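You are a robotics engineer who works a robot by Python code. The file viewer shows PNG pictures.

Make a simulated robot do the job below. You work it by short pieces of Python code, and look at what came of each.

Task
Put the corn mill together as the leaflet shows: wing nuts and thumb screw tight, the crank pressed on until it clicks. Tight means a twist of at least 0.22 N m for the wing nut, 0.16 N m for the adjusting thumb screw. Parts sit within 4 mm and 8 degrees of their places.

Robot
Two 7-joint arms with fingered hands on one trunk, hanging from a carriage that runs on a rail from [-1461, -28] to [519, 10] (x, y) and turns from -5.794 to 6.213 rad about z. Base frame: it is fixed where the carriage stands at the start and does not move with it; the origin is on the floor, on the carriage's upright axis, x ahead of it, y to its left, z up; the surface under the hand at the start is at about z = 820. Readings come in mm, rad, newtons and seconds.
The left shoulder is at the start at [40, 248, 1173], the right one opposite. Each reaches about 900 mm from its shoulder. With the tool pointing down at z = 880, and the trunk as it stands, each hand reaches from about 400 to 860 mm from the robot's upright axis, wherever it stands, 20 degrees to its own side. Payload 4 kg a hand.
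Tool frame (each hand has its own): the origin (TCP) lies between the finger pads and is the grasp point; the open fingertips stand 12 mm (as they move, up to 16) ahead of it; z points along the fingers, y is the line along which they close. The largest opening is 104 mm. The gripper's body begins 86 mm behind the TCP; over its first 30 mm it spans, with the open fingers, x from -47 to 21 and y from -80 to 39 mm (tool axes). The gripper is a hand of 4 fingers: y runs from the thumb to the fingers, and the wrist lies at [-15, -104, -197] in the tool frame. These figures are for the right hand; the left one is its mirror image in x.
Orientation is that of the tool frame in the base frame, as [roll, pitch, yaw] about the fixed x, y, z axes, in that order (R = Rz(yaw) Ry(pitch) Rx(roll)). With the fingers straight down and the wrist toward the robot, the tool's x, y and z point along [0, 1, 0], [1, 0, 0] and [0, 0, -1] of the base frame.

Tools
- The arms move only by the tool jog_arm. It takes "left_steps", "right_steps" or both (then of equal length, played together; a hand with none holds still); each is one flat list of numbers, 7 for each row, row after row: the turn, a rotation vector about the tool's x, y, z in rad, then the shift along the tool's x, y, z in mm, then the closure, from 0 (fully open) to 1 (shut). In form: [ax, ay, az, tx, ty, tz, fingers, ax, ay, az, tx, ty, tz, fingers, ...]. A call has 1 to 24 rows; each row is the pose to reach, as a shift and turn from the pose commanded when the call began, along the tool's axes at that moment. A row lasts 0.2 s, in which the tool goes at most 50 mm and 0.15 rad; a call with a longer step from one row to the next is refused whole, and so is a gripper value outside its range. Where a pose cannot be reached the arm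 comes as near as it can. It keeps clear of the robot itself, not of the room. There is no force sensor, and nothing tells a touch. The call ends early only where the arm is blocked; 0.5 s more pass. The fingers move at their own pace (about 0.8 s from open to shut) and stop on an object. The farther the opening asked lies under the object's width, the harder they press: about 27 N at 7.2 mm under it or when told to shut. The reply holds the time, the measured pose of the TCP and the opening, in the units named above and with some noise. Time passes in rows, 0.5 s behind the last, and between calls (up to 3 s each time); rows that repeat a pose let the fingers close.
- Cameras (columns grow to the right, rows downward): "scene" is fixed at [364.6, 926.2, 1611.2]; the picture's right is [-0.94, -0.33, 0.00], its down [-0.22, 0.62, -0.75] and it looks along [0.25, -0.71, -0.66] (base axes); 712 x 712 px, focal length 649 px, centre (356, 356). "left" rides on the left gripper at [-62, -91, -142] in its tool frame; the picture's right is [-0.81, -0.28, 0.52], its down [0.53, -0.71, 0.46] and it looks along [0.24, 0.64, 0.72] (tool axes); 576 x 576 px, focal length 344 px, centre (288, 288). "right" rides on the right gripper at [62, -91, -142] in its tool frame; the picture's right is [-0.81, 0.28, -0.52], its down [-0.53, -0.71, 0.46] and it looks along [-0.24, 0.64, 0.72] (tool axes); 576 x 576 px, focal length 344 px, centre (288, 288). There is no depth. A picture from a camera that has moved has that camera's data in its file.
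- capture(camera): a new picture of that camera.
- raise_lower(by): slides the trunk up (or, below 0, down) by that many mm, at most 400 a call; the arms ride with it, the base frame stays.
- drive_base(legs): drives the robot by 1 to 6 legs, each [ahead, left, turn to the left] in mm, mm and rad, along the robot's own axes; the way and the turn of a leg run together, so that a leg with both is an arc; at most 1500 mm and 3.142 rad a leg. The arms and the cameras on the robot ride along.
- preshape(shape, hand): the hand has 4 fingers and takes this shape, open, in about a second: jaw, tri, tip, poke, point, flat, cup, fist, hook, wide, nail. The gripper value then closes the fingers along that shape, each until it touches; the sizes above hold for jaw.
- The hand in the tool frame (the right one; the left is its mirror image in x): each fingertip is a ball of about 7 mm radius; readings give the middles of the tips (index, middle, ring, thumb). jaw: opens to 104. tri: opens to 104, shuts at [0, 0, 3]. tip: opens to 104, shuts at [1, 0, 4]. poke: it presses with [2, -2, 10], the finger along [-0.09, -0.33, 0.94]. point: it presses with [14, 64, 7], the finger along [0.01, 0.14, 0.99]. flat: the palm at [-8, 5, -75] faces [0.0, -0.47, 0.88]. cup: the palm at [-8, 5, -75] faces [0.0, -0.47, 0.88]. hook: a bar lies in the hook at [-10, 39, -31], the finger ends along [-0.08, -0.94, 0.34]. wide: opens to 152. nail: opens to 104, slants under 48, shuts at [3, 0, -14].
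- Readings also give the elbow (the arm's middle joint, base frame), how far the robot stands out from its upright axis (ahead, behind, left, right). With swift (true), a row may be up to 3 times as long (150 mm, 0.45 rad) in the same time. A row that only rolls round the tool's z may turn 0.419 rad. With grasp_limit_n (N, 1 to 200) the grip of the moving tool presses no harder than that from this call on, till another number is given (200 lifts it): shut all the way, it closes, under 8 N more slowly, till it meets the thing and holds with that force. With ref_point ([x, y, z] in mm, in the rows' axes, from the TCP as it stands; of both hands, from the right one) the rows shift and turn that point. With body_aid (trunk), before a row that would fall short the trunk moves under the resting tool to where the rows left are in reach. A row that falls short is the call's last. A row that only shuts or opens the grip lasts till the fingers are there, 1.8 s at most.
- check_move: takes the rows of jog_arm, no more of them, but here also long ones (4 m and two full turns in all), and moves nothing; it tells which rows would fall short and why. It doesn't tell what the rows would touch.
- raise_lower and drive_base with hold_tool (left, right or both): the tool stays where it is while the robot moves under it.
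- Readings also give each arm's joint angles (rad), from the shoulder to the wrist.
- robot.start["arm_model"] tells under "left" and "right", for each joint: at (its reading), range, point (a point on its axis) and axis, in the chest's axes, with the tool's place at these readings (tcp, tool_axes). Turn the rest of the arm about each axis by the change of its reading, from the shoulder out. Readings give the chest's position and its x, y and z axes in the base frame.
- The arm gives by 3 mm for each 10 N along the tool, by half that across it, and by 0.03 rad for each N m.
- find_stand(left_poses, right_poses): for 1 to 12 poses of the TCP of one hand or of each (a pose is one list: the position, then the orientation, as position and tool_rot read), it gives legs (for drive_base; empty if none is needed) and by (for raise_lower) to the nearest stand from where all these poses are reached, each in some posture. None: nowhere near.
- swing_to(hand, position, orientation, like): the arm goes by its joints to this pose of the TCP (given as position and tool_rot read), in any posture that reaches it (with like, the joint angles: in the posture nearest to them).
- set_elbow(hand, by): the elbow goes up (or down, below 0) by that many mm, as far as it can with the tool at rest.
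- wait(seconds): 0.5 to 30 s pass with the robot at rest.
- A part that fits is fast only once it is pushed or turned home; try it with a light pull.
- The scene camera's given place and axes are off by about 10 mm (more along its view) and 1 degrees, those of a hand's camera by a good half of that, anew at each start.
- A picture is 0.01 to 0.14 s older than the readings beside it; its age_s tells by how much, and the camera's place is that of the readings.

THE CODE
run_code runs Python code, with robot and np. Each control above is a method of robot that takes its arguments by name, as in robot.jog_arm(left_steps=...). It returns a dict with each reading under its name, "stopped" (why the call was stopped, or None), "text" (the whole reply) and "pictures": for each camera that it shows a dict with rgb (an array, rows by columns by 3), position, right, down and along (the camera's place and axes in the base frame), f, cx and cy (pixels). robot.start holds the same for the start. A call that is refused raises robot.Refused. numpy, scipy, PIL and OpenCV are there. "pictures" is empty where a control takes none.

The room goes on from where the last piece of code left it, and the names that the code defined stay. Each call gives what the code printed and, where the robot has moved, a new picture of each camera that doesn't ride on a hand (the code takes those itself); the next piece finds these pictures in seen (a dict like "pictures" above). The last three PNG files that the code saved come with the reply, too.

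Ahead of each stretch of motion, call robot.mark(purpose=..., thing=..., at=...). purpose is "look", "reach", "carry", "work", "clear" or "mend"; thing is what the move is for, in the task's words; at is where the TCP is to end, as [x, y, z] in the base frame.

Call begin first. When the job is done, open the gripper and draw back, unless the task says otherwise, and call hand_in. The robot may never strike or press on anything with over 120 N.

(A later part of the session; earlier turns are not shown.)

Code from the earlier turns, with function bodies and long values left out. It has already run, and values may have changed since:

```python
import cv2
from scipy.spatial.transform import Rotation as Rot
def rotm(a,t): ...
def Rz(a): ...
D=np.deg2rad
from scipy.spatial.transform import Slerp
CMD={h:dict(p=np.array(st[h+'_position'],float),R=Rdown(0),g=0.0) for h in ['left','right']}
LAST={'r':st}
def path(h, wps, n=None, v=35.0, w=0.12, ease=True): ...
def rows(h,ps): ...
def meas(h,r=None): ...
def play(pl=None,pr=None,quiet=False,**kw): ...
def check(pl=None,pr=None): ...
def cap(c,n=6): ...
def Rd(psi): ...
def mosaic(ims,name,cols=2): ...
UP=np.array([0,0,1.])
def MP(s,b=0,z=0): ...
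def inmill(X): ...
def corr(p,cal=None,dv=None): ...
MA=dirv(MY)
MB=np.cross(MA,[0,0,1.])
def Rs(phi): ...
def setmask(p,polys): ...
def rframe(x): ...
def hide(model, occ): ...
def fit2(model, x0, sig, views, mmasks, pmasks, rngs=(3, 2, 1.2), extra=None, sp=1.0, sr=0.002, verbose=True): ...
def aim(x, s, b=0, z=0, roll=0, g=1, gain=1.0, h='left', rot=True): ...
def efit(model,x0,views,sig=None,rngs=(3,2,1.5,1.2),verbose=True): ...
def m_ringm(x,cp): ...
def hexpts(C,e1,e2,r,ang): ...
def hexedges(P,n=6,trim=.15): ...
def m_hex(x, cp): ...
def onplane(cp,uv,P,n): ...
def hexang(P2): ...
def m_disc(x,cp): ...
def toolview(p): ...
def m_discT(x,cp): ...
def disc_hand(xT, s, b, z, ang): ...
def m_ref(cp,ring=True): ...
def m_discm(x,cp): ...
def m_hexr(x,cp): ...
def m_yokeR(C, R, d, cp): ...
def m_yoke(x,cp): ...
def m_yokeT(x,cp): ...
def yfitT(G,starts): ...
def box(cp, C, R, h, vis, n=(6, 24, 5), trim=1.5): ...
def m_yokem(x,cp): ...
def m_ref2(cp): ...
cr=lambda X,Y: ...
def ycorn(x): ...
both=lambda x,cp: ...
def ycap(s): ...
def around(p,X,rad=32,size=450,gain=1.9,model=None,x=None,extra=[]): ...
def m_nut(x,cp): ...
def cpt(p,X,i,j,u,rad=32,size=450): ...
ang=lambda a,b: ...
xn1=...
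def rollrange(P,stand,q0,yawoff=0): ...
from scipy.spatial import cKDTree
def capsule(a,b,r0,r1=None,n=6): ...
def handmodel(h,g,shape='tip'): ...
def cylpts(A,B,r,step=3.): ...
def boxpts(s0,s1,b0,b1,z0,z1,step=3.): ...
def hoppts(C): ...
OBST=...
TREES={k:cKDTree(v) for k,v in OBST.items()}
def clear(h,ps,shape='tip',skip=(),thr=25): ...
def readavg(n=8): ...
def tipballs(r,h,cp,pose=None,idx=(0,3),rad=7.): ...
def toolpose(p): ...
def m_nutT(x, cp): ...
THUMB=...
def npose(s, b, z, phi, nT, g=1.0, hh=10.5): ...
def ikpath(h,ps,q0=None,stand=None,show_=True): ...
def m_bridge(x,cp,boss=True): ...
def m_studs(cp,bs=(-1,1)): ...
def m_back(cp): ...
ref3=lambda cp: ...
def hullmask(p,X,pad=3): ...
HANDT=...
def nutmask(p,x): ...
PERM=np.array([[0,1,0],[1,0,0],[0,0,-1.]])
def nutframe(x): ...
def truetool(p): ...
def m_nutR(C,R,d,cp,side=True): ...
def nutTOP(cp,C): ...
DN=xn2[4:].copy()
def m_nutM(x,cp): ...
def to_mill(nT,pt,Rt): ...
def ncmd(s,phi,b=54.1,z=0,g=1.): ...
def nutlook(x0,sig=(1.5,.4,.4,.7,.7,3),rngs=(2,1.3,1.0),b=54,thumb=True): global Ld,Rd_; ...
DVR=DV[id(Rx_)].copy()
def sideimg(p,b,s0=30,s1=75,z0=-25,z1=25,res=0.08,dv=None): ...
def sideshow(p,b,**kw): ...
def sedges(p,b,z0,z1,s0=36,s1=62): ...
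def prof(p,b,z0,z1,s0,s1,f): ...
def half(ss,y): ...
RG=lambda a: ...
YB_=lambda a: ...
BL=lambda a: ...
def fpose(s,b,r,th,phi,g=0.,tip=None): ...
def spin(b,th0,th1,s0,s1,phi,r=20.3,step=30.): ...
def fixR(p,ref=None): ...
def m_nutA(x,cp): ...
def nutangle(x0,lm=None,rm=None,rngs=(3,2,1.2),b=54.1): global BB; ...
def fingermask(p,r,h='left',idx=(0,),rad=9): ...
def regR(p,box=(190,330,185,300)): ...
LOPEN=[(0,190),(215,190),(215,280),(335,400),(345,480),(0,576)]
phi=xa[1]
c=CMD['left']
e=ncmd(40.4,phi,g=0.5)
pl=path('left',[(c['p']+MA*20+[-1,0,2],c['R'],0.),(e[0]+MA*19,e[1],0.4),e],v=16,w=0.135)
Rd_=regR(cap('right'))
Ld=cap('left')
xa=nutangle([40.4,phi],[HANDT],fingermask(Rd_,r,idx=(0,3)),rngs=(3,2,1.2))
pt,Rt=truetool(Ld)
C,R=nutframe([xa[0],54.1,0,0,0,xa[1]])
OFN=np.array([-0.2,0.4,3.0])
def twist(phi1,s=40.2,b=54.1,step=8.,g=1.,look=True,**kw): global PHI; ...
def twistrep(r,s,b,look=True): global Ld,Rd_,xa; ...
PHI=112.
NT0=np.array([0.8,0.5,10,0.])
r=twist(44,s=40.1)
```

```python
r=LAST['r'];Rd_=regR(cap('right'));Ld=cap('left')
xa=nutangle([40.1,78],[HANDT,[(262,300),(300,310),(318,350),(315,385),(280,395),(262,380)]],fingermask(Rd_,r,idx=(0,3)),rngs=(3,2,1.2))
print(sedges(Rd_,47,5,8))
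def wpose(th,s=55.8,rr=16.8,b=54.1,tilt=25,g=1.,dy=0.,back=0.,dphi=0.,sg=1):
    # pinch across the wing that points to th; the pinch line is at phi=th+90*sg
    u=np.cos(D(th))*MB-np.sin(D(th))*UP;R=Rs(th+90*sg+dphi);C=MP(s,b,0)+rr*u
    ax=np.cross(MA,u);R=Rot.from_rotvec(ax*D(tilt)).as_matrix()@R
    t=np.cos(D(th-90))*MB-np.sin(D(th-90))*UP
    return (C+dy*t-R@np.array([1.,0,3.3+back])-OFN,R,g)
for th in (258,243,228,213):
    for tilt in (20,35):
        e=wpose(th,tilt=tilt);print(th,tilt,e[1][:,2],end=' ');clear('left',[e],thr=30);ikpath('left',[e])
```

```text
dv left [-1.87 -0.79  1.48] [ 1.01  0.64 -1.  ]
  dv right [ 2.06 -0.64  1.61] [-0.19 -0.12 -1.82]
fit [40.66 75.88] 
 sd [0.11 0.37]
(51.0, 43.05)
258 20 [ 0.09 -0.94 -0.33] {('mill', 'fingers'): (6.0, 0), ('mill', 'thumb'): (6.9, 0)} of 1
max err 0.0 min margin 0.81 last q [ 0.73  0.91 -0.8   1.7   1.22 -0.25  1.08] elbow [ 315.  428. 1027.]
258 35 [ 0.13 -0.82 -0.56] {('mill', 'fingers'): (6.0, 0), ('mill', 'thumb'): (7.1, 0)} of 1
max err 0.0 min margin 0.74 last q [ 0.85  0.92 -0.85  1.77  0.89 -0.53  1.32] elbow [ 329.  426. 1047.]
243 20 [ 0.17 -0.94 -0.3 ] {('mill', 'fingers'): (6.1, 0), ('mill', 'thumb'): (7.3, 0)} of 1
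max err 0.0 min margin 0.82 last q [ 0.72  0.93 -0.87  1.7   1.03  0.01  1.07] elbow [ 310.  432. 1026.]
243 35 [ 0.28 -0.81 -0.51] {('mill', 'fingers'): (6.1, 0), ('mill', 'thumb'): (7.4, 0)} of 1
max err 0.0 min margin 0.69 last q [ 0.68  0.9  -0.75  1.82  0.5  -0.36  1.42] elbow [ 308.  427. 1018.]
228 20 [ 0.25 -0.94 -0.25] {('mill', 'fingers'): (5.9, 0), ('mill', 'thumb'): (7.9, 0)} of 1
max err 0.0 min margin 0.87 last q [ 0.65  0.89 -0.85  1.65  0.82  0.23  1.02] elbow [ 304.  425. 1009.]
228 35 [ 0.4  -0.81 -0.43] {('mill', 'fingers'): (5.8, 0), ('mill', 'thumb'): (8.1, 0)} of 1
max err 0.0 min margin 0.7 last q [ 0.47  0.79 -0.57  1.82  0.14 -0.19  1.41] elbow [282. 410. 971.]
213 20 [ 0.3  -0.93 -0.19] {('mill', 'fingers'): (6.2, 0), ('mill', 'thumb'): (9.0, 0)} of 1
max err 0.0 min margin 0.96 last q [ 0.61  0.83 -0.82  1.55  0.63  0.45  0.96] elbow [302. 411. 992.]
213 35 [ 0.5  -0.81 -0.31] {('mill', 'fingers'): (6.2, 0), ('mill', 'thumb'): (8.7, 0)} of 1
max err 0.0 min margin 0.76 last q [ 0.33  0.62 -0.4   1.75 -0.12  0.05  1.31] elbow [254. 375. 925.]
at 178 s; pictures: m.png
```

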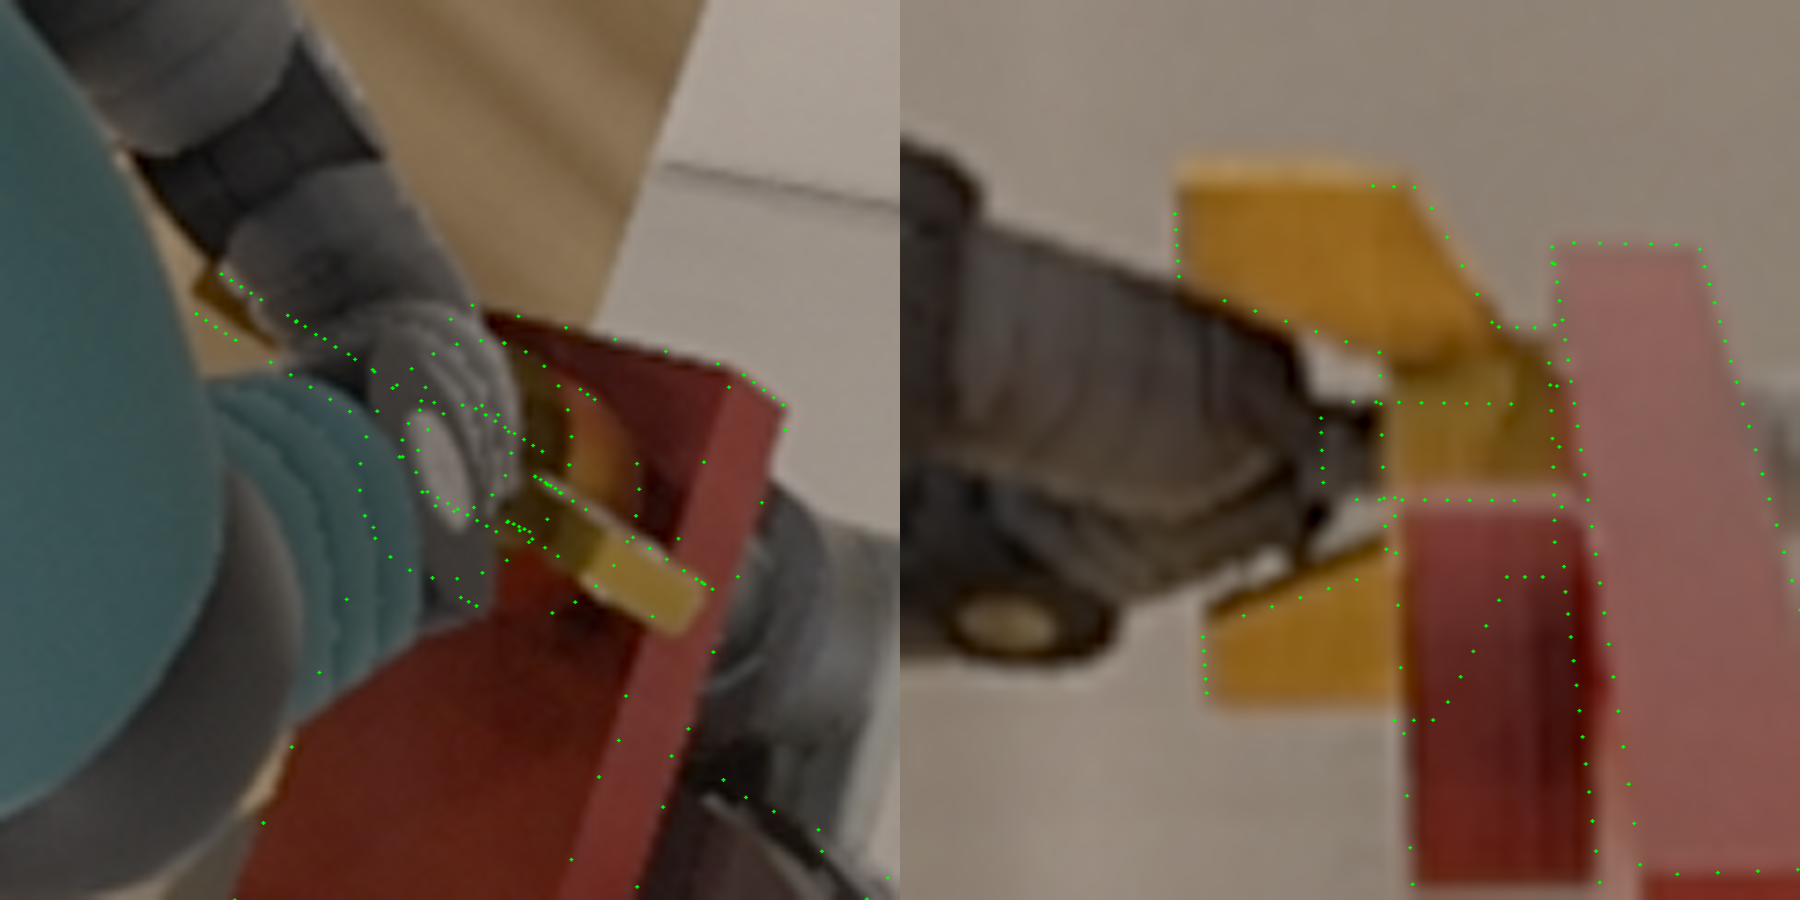

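```python
OFN=np.array([-0.1,0.4,2.5]);TH=255.
e=wpose(TH,tilt=20,g=0.8);c=CMD['left']
robot.mark(purpose='work',thing='wing nut',at=[float(v) for v in e[0]])
pl=path('left',[(c['p']+MA*14,c['R'],1.),(e[0]-e[1][:,2]*19,e[1],0.75),e],v=12,w=0.135)
clear('left',pl)
r=play(pl);print(r['left_fingertips'])
r=play([wpose(TH,tilt=20)]*4,grasp_limit_n=27,quiet=True)
def wrep(r,look=True,b=54.1,th=None):
    global Ld,Rd_
    p,R=meas('left',r);dr=np.rad2deg(Rot.from_matrix(R@CMD['left']['R'].T).as_rotvec());f=r['left_fingertips']
    print('t',r['time'],'d(tool)',R.T@(p-CMD['left']['p']-OFN),'drot',dr,'gap',r['left_finger_gap'],'index',f[0],'thumb',f[3],r['stopped'])
    Ld=cap('left',4);Rd_=regR(cap('right',4))
    print('  cam-tool',CMD['left']['R'].T@(toolpose(Ld)[0]-CMD['left']['p']-OFN))
    x=[40.2,b,0,0,0,th if th is not None else TH]
    mosaic([around(Ld,MP(55,b,5),35,800,model=m_nutM,x=x),around(Rd_,MP(55,b,5),35,800,model=m_nutM,x=x)],'m.png',2)
wrep(r)
```

```text
{('mill', 'thumb'): (2.4, 0), ('mill', 'fingers'): (3.9, 0), ('hopper', 'palm'): (20.6, 1), ('hopper', 'fingers'): (23.2, 1)} of 13
left t 181.5 pos [ 691.4    1.2 1024.7] d [-0.03 -1.54  3.39] drot(deg) [-0.1  -0.22  0.42] gap 21.3 q [ 0.68  0.88 -0.72  1.71  1.18 -0.24  1.03]
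[[0.4, 17.7, 4.1], [9.0, -2.5, -48.2], [25.2, -6.9, -56.3], [-0.1, -18.1, 3.5]]
t 183.4 d(tool) [-1.25  0.23  2.15] drot [-0.22 -0.2   0.41] gap 1.8 index [-1.3, 7.2, 3.6] thumb [0.0, -5.5, 2.3] None
  cam-tool [-1.78  1.44  1.5 ]
at 183 s; pictures: scene, m.png
```

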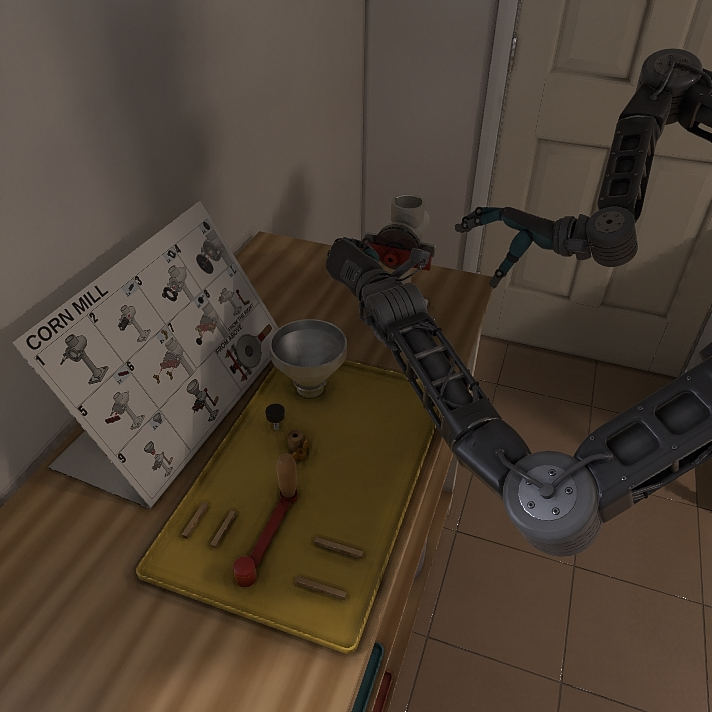

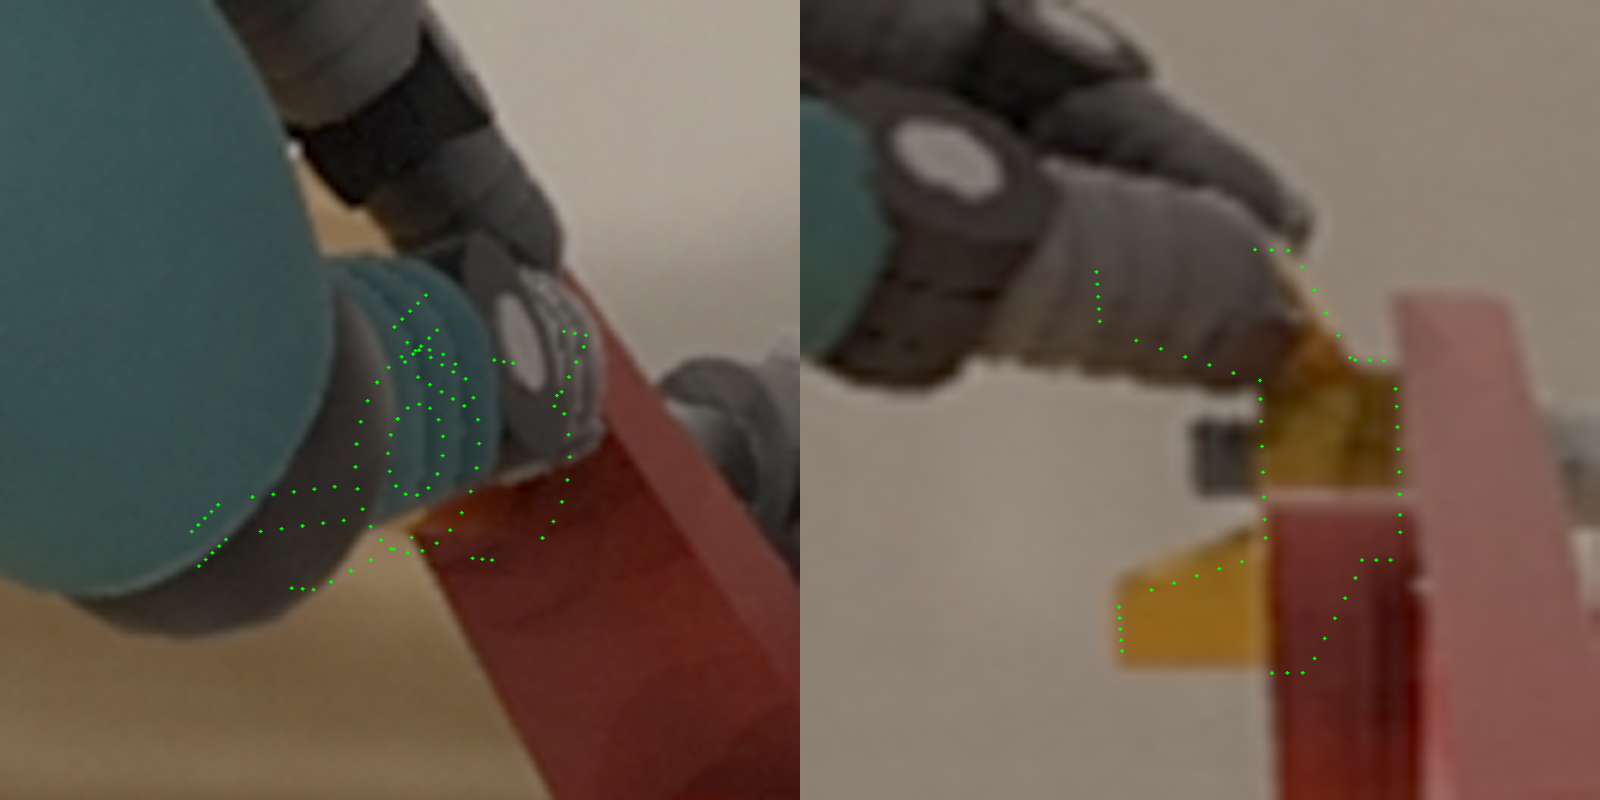

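```python
def lowedge(p,b=54.1,s0=53,s1=60,top=False):
    a,ss,zs=sideimg(p,b,s0,s1,-30 if not top else 3,-3 if not top else 30,0.05);y=YB_(a).mean(1);g=np.gradient(cv2.GaussianBlur(y[:,None],(0,0),8)[:,0])
    return float(zs[np.argmax(g) if top else np.argmin(g)])
def edge2ang(p,z,b=54.1,top=False,rng=(20,100)):
    C=inmill(corr(p,dv=DVR)['position']);best=[]
    for th in np.arange(rng[0],rng[1],0.25):
        zz=[]
        for t in (-1.7,1.7):
            bb=b+21*np.cos(D(th))+t*np.sin(D(th));z1=-21*np.sin(D(th))+t*np.cos(D(th));zz.append(C[2]+(z1-C[2])*(b-C[1])/(bb-C[1]))
        best.append((abs((max(zz) if top else min(zz))-z),th))
    return min(best)[1]
z=lowedge(Rd_);print(z,edge2ang(Rd_,z))
def lever(th1,step=4.,**kw):
    global TH
    n=int(np.ceil(abs(th1-TH)/step));r=play([wpose(t,**WP) for t in np.linspace(TH,th1,n+1)[1:]],quiet=True,**kw);TH=th1
    wrep(r,b=WP.get('b',54.1));z=lowedge(Rd_,WP.get('b',54.1));print('  hand',TH,'edge',z,'nut',edge2ang(Rd_,z,WP.get('b',54.1)))
    return r
WP=dict(tilt=20)
r=lever(240)
```

```text
-18.749999999999943 71.0
t 184.6 d(tool) [-0.05  1.16  2.21] drot [-0.14 -0.23  0.56] gap 1.4 index [-1.2, 7.5, 3.5] thumb [-0.7, -3.9, 2.3] None
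  cam-tool [-1.33  1.73  1.98]
  hand 240 edge -17.849999999999948 nut 66.75
at 185 s; pictures: scene, m.png
```

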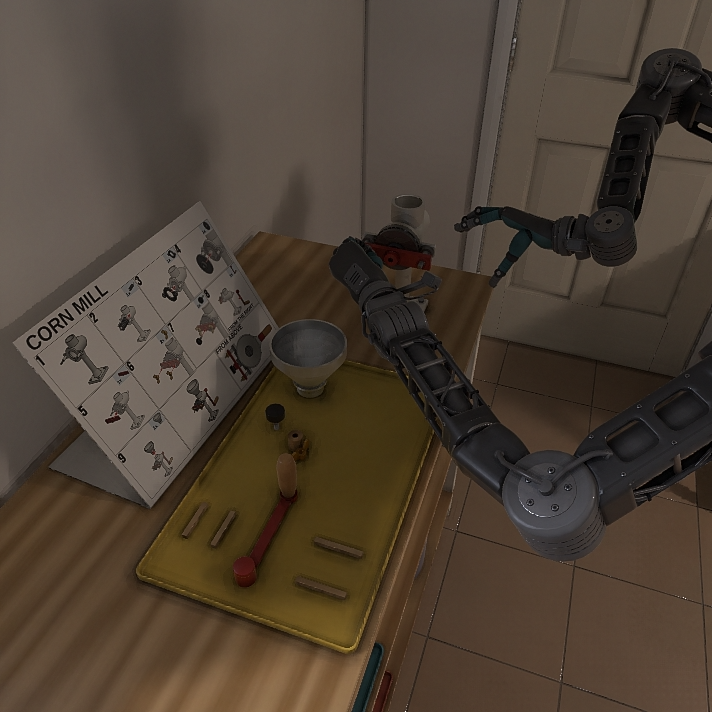

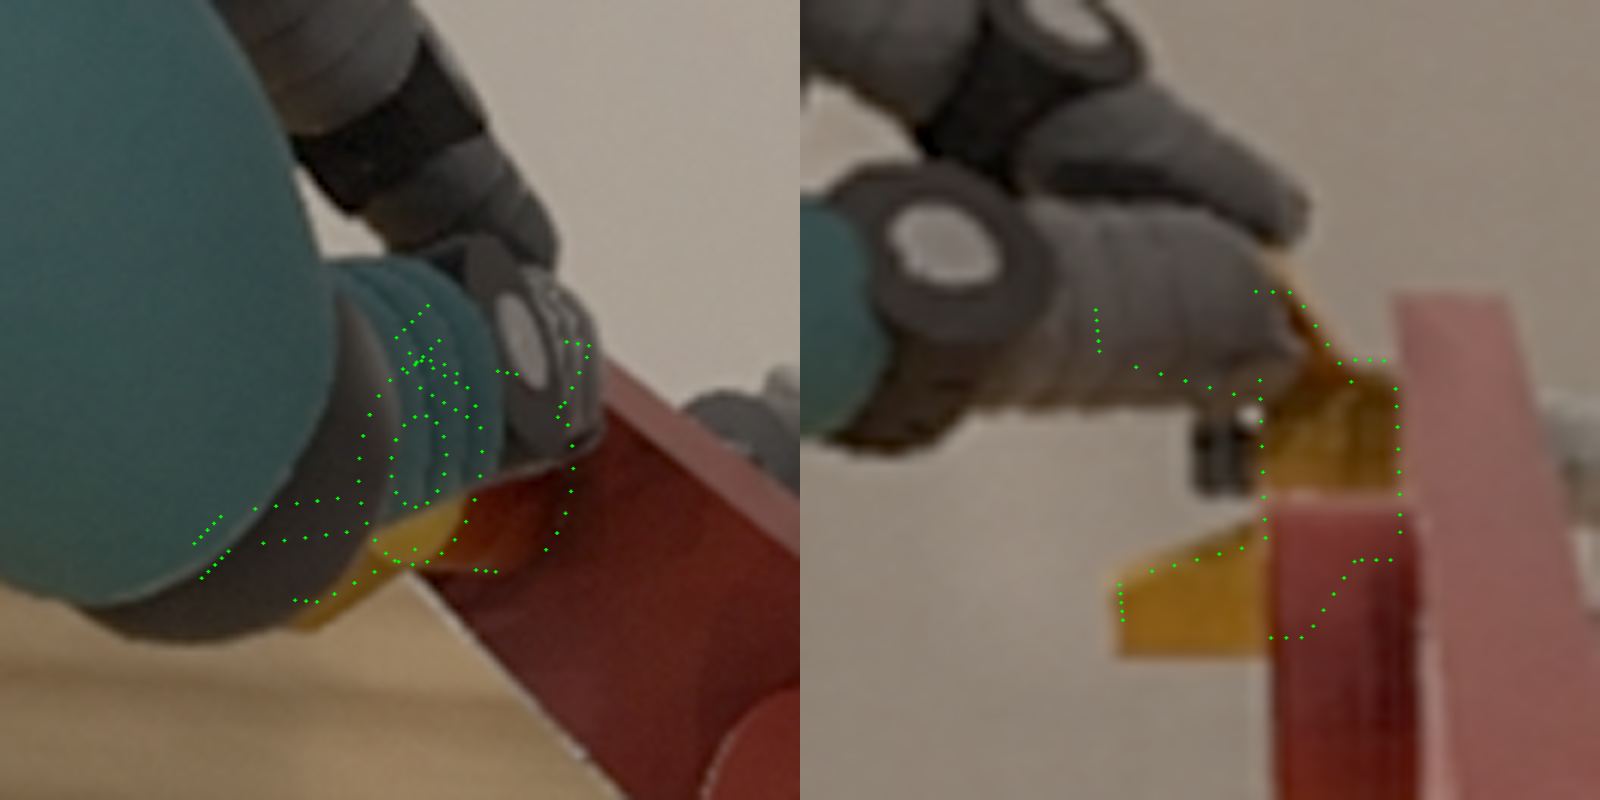

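```python
r=lever(225)
```

```text
t 185.7 d(tool) [0.09 3.52 1.06] drot [-0.   -0.12  0.42] gap 1.4 index [-1.9, 9.0, 3.5] thumb [-1.4, -3.5, 1.0] None
  cam-tool [-0.44  3.65  1.17]
  hand 225 edge -16.299999999999955 nut 60.25
at 186 s; pictures: scene, m.png
```

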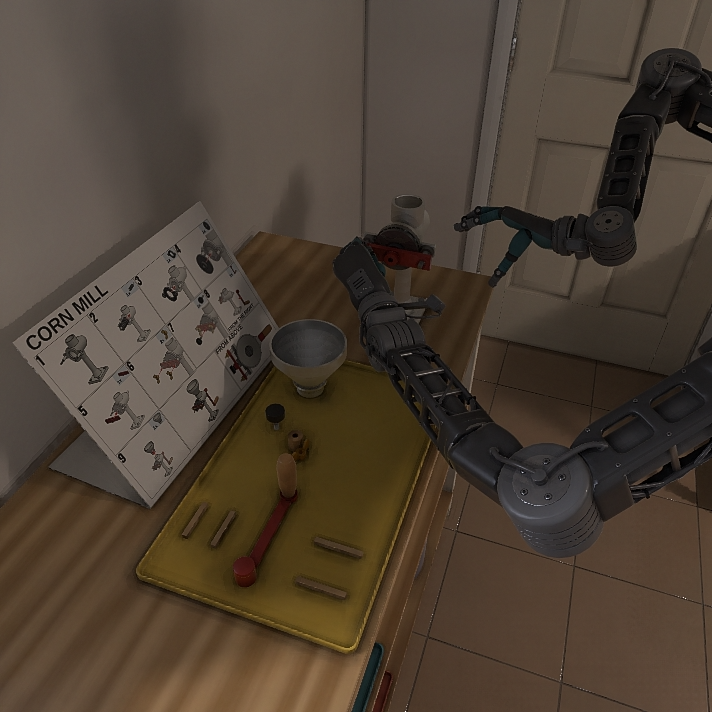

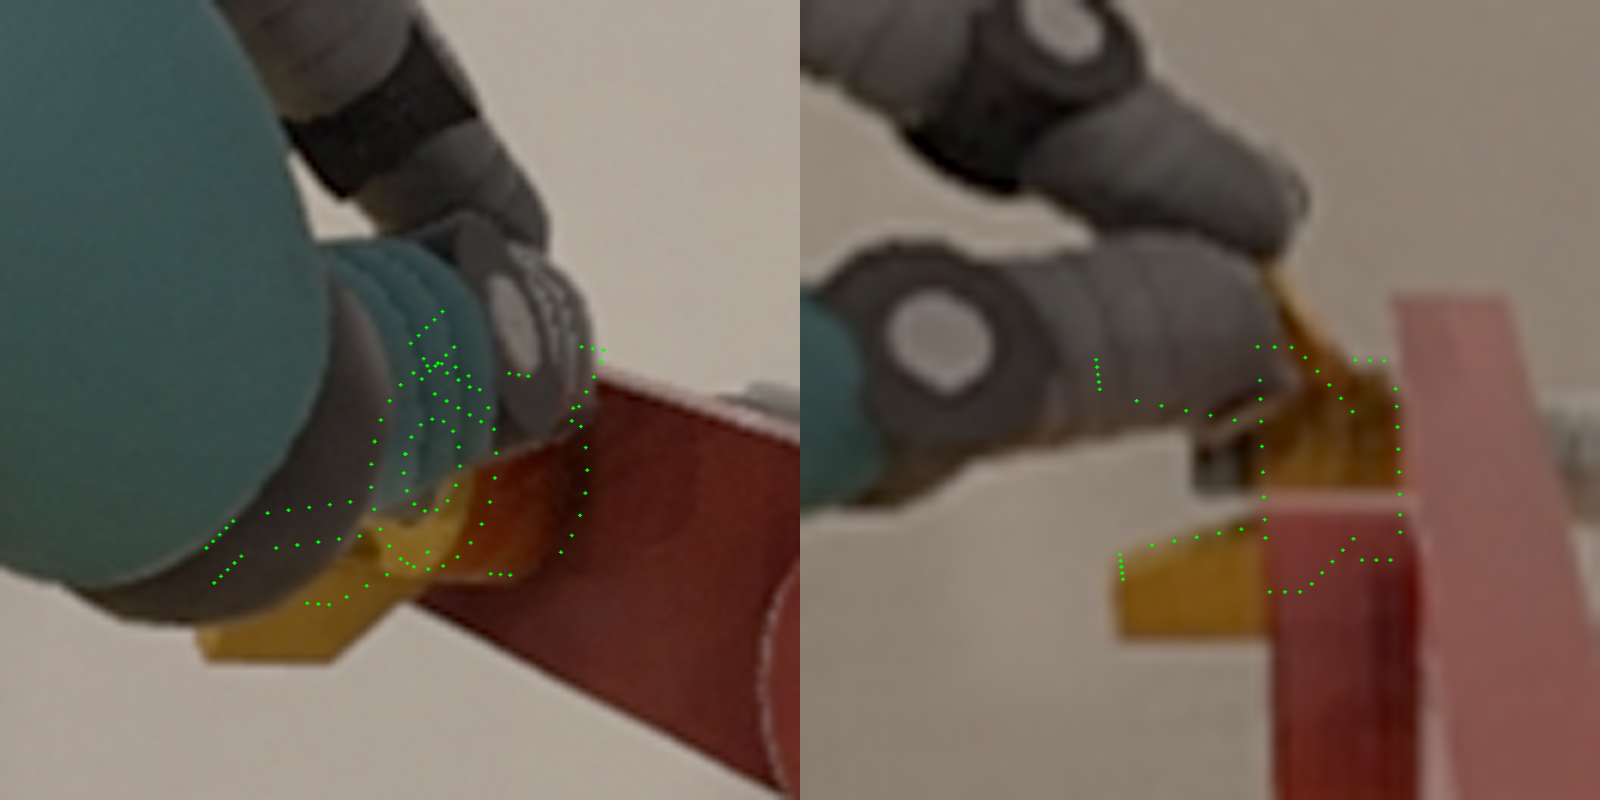

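```python
r=play([wpose(225,tilt=20,dy=d) for d in (1.2,2.4,2.4)],quiet=True);wrep(r,th=238);z=lowedge(Rd_);print(z,edge2ang(Rd_,z))
```

```text
t 186.5 d(tool) [-0.46  5.33  1.83] drot [-0.56 -0.35  0.15] gap 1.4 index [-1.9, 9.0, 3.5] thumb [0.4, -4.9, 0.7] None
  cam-tool [-1.96  6.23  1.94]
-16.049999999999955 59.25
at 186 s; pictures: scene, m.png
```

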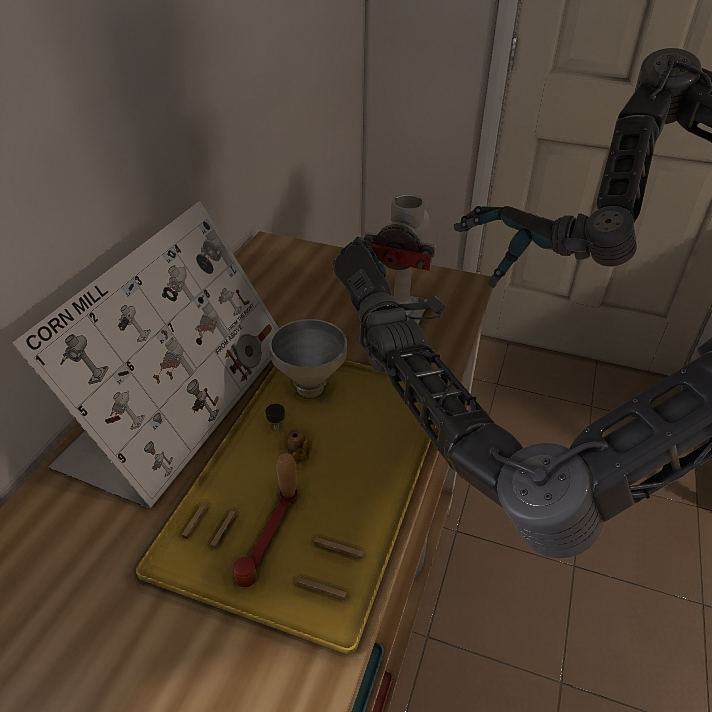

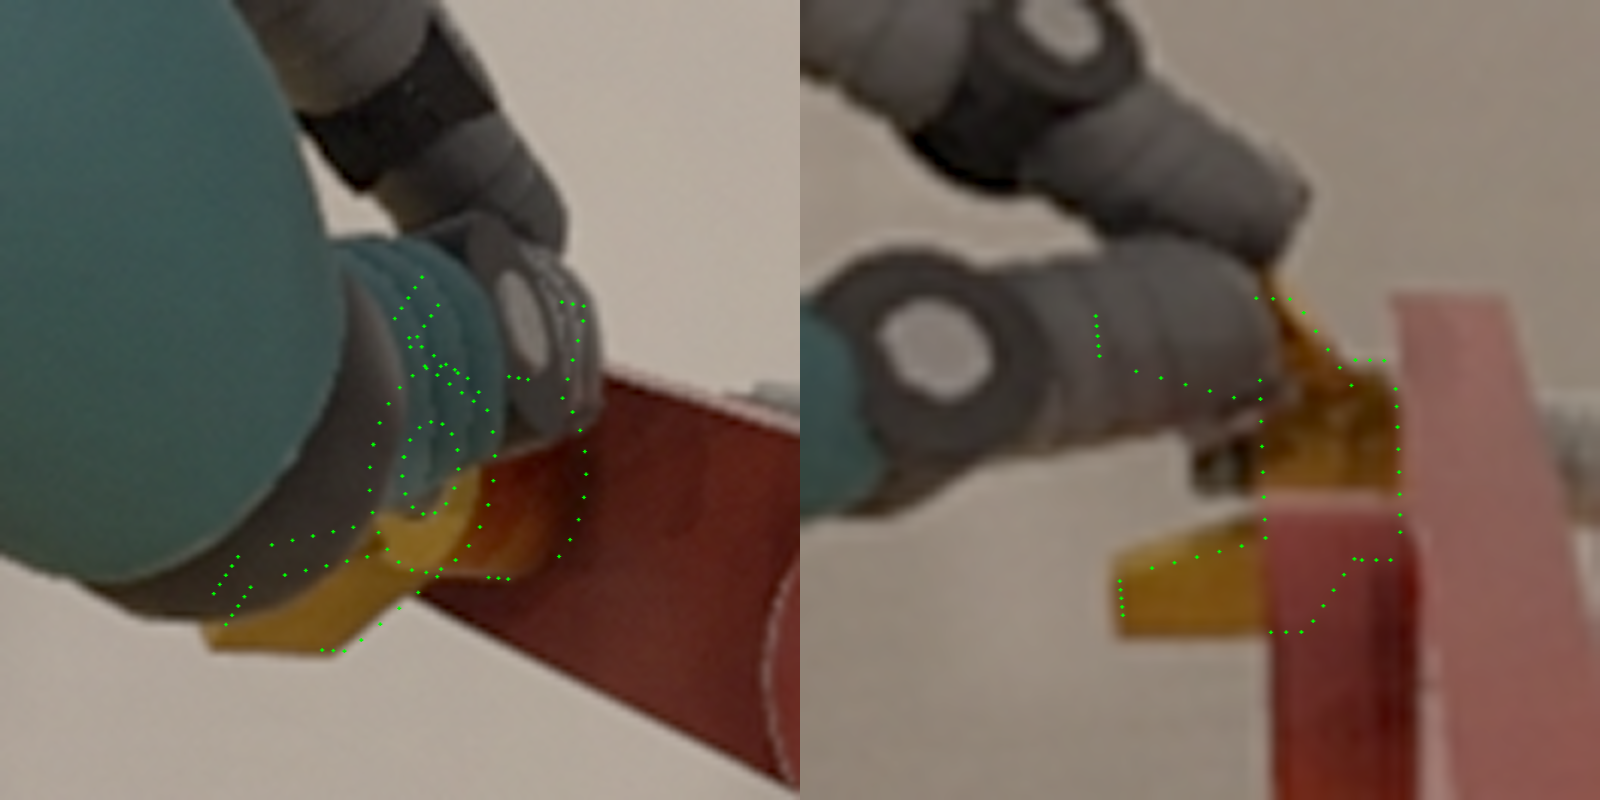

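```python
OBST['nut1']=np.concatenate([cylpts(MP(40,54,0),MP(51,54,0),9)]+[cylpts(MP(48,54+r_*np.cos(D(59)),-r_*np.sin(D(59))),MP(62,54+r_*np.cos(D(59)),-r_*np.sin(D(59))),2) for r_ in (-19,-15,-11,11,15,19)]);TREES['nut1']=cKDTree(OBST['nut1'])
c=CMD['left'];RN=Rd(77.5);pN=np.array([677.1,317.1,845.5])
pl1=[(wpose(225,tilt=20,dy=-2)[0],c['R'],0.78),(wpose(225,tilt=20,dy=-4,back=4)[0],c['R'],0.75)]
save=dict(c);CMD['left']=dict(p=pl1[-1][0],R=c['R'],g=0.75)
Rm1=Slerp([0,1],Rot.from_matrix([c['R'],RN]))
pl2=path('left',[(pl1[-1][0]-c['R'][:,2]*28,c['R'],0.7),((640,130,1020),Rm1(0.3).as_matrix(),0.6),((650,270,965),Rm1(0.78).as_matrix(),0.55),(pN+[-2,0,55],RN,0.52),(pN+[0,0,22]-OFN,RN,0.52)],v=32,w=0.125)
pl3=[(pN+[0,0,z],RN,0.55) for z in (15,8,0)]
CMD['left']=save
clear('left',pl1+pl2,thr=35);clear('left',pl3,thr=35);o=ikpath('left',pl1+pl2+pl3);check(pl1+pl2)
print([round(x[2],2) for x in o])
```

```text
{('nut1', 'fingers'): (7.0, 0), ('mill', 'thumb'): (9.1, 0), ('nut1', 'thumb'): (10.2, 0), ('mill', 'fingers'): (12.1, 0), ('holder', 'thumb'): (12.6, 23), ('crank', 'fingers'): (21.0, 23), ('table', 'fingers'): (30.8, 23), ('table', 'thumb'): (31.8, 23), ('holder', 'fingers'): (32.3, 23)} of 24
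{('holder', 'thumb'): (6.6, 2), ('table', 'fingers'): (11.3, 2), ('table', 'thumb'): (12.3, 2), ('holder', 'fingers'): (20.4, 2), ('crank', 'fingers'): (20.6, 2), ('crank', 'palm'): (25.1, 2)} of 3
max err 0.0 min margin 0.07 last q [ 1.26  0.95 -1.47  1.4   0.85 -1.71  2.07] elbow [ 358.  419. 1110.]
left left hand would fall short: row 10, 11, 12, 13, 14, 15, 16, 17, 18, 19, 20, 21, 22, 23, 24 (row 10: joint 3, 5 at its end (1 is at the shoulder); short by 16.0 mm and 0.105 rad; another posture of the arm reaches the last pose; with body_aid the robot looks for a place from which the rows are in reach)
left fingertips at the last pose, as now bent (base frame): [[679.0, 326.0, 864.0], [668.0, 317.0, 926.0], [651.0, 318.0, 932.0], [676.0, 313.0, 867.0]]
[np.float64(0.88), np.float64(0.88), np.float64(0.85), np.float64(0.76), np.float64(0.65), np.float64(0.55), np.float64(0.46), np.float64(0.39), np.float64(0.34), np.float64(0.31), np.float64(0.3), np.float64(0.3), np.float64(0.31), np.float64(0.33), np.float64(0.37), np.float64(0.34), np.float64(0.25), np.float64(0.17), np.float64(0.12), np.float64(0.09), np.float64(0.07), np.float64(0.07), np.float64(0.13), np.float64(0.19), np.float64(0.23), np.float64(0.27), np.float64(0.3)]
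at 186 s; pictures: scene
```

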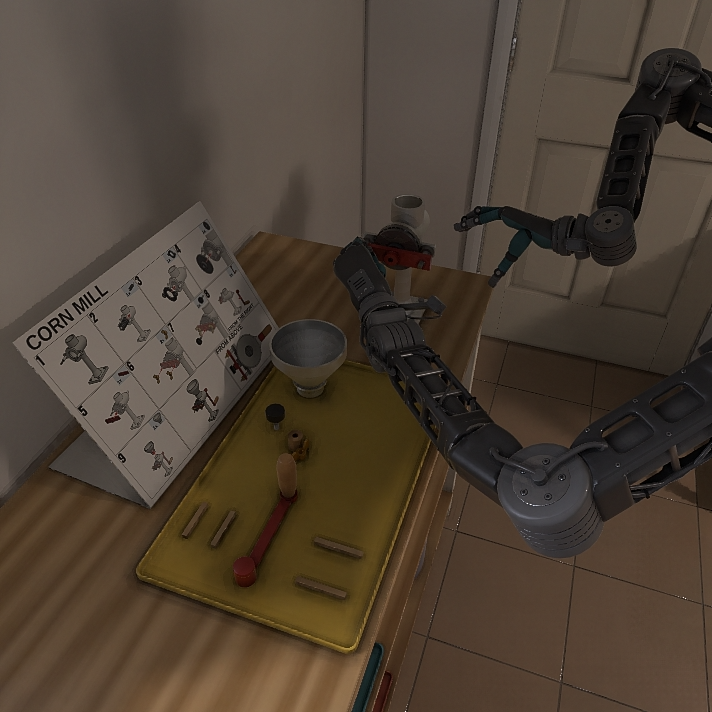

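```python
print(LAST['r']['left_joint angles'],LAST['r']['left_elbow'],LAST['r']['chest position'])
def chk(pl,h='left'):
    ps=pl if len(pl)<=24 else [pl[i] for i in np.linspace(0,len(pl)-1,24).round().astype(int)]
    t=robot.check_move(**{h+'_steps':rows(h,ps)})['text'].split('\n')[0];print('   ',t[:260]);return 'every row' in t
def path_from(h,start,wps,**kw):
    save=CMD[h];CMD[h]=dict(p=start[0],R=start[1],g=start[2])
    try: return path(h,wps,**kw)
    finally: CMD[h]=save
def pitch(R,deg): return rotm(MB,D(deg))@R   # + tips the fingers from -y toward down
print(pitch(Rs(0),30)[:,2])
cands={}
for name,wps in {
 'A':[((660,75,1035),pitch(Rs(10),20),0.6),((650,170,1000),pitch(Rs(50),45),0.55),((665,290,930),pitch(Rs(72),80),0.55)],
 'B':[((670,70,1035),pitch(Rs(20),10),0.6),((650,170,1000),pitch(Rs(65),30),0.55),((665,290,930),pitch(Rs(77),75),0.55)],
 'C':[((660,75,1035),pitch(Rs(0),30),0.6),((640,180,985),pitch(Rs(40),60),0.55),((665,300,910),pitch(Rs(70),85),0.55)]}.items():
    pl2=path_from('left',pl1[-1],[(pl1[-1][0]-c['R'][:,2]*24,c['R'],0.7)]+wps+[(pN+[-1,-2,45],RN,0.52),(pN+[0,0,22]-OFN,RN,0.52)],v=32,w=0.125)
    print(name,len(pl2));clear('left',pl2,thr=30);ikpath('left',pl1+pl2+pl3);chk(pl1+pl2+pl3);cands[name]=pl2
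```

```text
[0.742, 0.929, -0.983, 1.637, 1.019, 0.332, 0.838] [312.2, 428.4, 1025.3] [2.3, -0.9, 1170.8]
[ 0.02 -0.87 -0.5 ]
A 26
{('holder', 'thumb'): (12.6, 25), ('nut1', 'fingers'): (16.2, 0), ('nut1', 'thumb'): (20.2, 0), ('mill', 'thumb'): (21.0, 0), ('crank', 'fingers'): (21.0, 25), ('mill', 'fingers'): (28.8, 0)} of 26
max err 0.0 min margin 0.29 last q [ 1.4   0.95 -1.67  1.4   0.95 -1.65  2.12] elbow [ 363.  418. 1134.]
    every row is in reach
B 30
{('holder', 'thumb'): (12.6, 29), ('nut1', 'fingers'): (16.1, 0), ('nut1', 'thumb'): (20.3, 0), ('mill', 'thumb'): (20.9, 0), ('crank', 'fingers'): (21.0, 29), ('hopper', 'fingers'): (28.4, 20), ('mill', 'fingers'): (28.7, 0)} of 30
max err 0.0 min margin 0.31 last q [ 1.4   0.95 -1.68  1.4   0.96 -1.64  2.12] elbow [ 364.  418. 1134.]
    every row is in reach
C 25
{('holder', 'thumb'): (12.6, 24), ('nut1', 'fingers'): (15.9, 0), ('nut1', 'thumb'): (19.9, 0), ('mill', 'thumb'): (20.6, 0), ('crank', 'fingers'): (21.0, 24), ('mill', 'fingers'): (28.4, 0), ('hopper', 'fingers'): (28.5, 17)} of 25
max err 0.0 min margin 0.29 last q [ 1.4   0.95 -1.67  1.4   0.95 -1.65  2.12] elbow [ 363.  418. 1133.]
    every row is in reach
at 186 s; pictures: scene
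```

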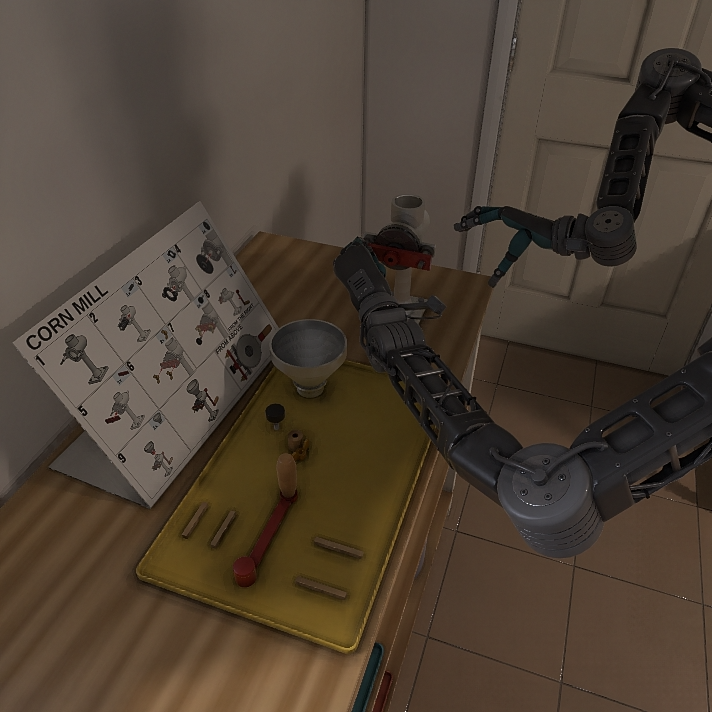

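```python
robot.mark(purpose='clear',thing='wing nut',at=[float(v) for v in cands['C'][1][0]])
r=play(pl1+[pl1[-1]]+cands['C'][:2],quiet=True,grasp_limit_n=10);print(r['left_fingertips'])
robot.mark(purpose='reach',thing='second wing nut',at=[677,317,846])
r=play(cands['C'][2:]);print(r['left_fingertips'])
La=cap('left');Sa=cap('scene');Rd_=regR(cap('right'))
z=lowedge(Rd_);print('far nut',z,edge2ang(Rd_,z))
def m_nut(x,cp): return m_nutR(x[:3],Rz(D(x[3])),DN,cp)
setmask(La,[HANDT])
x=efit(m_nut,xn1[:4],[La],sig=np.r_[3,3,0.3,5])
pt,Rt=toolpose(La);print('tool',pt,pt-CMD['left']['p']);print('nut in tool',Rt.T@(x[:3]-pt),' nut-tool',x[:3]-pt)
ims=[around(La,xn1[:3]+[0,0,14],50,800,model=m_nut,x=x),around(Sa,xn1[:3]+[0,0,14],50,800,model=m_nut,x=xn1[:4])]
mosaic(ims,'m.png',2)
```

```text
[[-0.3, 23.4, 4.6], [8.0, -4.8, -49.3], [25.5, -6.8, -56.4], [0.1, -24.6, 2.8]]
left t 193.1 pos [678.3 316.7 867.5] d [ 1.1 -0.   2.5] drot(deg) [-0.27 -0.29  0.32] gap 48.7 q [ 0.97  0.89 -0.99  1.43  0.6  -1.87  1.92]
[[0.3, 31.9, 3.9], [8.7, -3.9, -46.8], [24.8, -6.9, -55.2], [0.1, -32.8, 3.3]]
far nut -15.899999999999954 58.75
fit [675.33 316.94 834.37  78.15] 
 sd [0.08 0.18 0.29 0.2 ]
tool [677.87 317.05 867.97] [0.67 0.35 2.97]
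nut in tool [ 2.67 -0.55 33.59]  nut-tool [ -2.54  -0.11 -33.6 ]
at 193 s; pictures: scene, m.png
```

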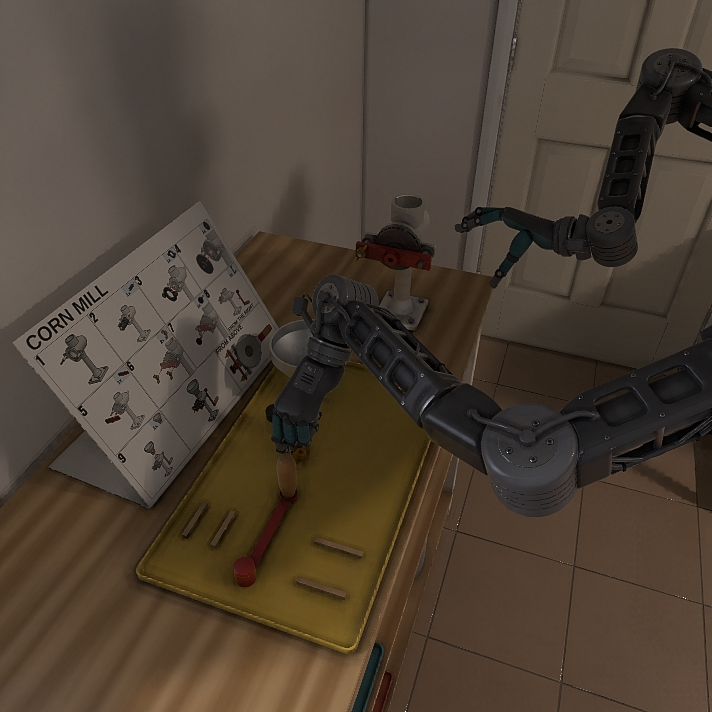

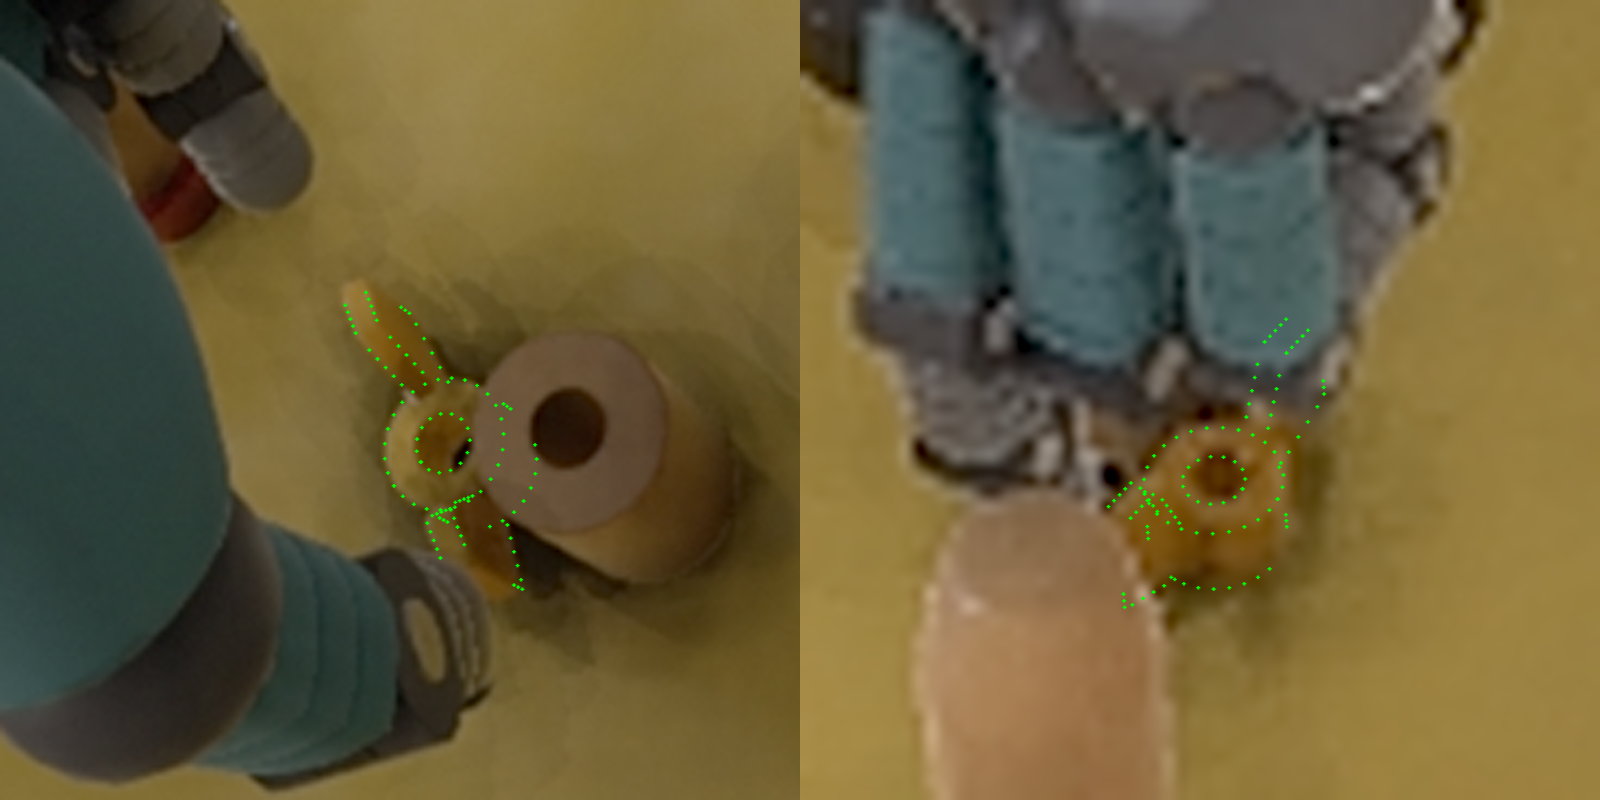

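```python
pg=CMD['left']['p']+RN@[1.4,-0.4,21.8]
r=play(path('left',[(pg,RN,0.55)],n=4)+[(pg,RN,0.55)]);print(r['left_fingertips'])
r=play([(pg,RN,1.0)]*5,grasp_limit_n=9);print(r['left_fingertips'])
if 33<r['left_finger_gap']<42:
    robot.mark(purpose='carry',thing='second wing nut',at=[float(v) for v in MP(66,-54,0)])
    r=play([(pg+[-0.25*z/3,0,z],RN,1.0) for z in (2,7,16,27,36)]);print(r['left_fingertips'])
Lc=cap('left');Sc=cap('scene');Tc=toolview(Lc);setmask(Tc,THUMB)
def m_nutT(x,cp): return m_nutR(x[:3],Rot.from_rotvec(D(np.array(x[3:6]))).as_matrix()@PERM,DN,cp)
n2=efit(m_nutT,np.array([1.1,0,11,0,0,0.]),[Tc],sig=np.array([1,1,0.7,2,2,3.]),rngs=(2,1.5,1.2))
mosaic([around(Tc,[0,0,8],36,800,model=m_nutT,x=n2),around(Sc,pg+[0,0,25],55,800)],'m.png',2)
```

```text
left t 194.1 pos [675.5 317.1 846.5] d [-0.25  0.49  3.3 ] drot(deg) [-0.25 -0.18  0.2 ] gap 47.2 q [ 0.94  0.89 -0.99  1.41  0.59 -1.83  1.94]
[[-0.7, 30.9, 3.5], [8.7, -3.9, -46.8], [24.8, -6.9, -55.2], [0.5, -30.3, 2.2]]
left t 195.9 pos [675.6 317.1 846.8] d [-0.15  0.49  3.6 ] drot(deg) [-0.27 -0.29  0.2 ] gap 37.3 q [ 0.94  0.89 -0.99  1.41  0.59 -1.83  1.94]
[[0.2, 24.3, 3.9], [8.6, -3.9, -56.8], [24.9, -6.2, -64.0], [0.5, -27.2, 2.6]]
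left t 197.3 pos [671.1 317.7 881.7] d [-1.65  1.09  2.5 ] drot(deg) [-0.27 -0.29  0.2 ] gap 36.9 q [ 0.97  0.91 -0.96  1.47  0.6  -1.9   1.92]
[[0.2, 24.3, 3.9], [9.3, -3.4, -59.1], [26.6, -4.1, -66.1], [0.5, -27.2, 2.6]]
fit [ 1.7   0.51 11.46  1.83  2.24 -1.19] 
 sd [0.19 0.27 0.5  0.42 0.38 0.26]
at 197 s; pictures: scene, m.png
```

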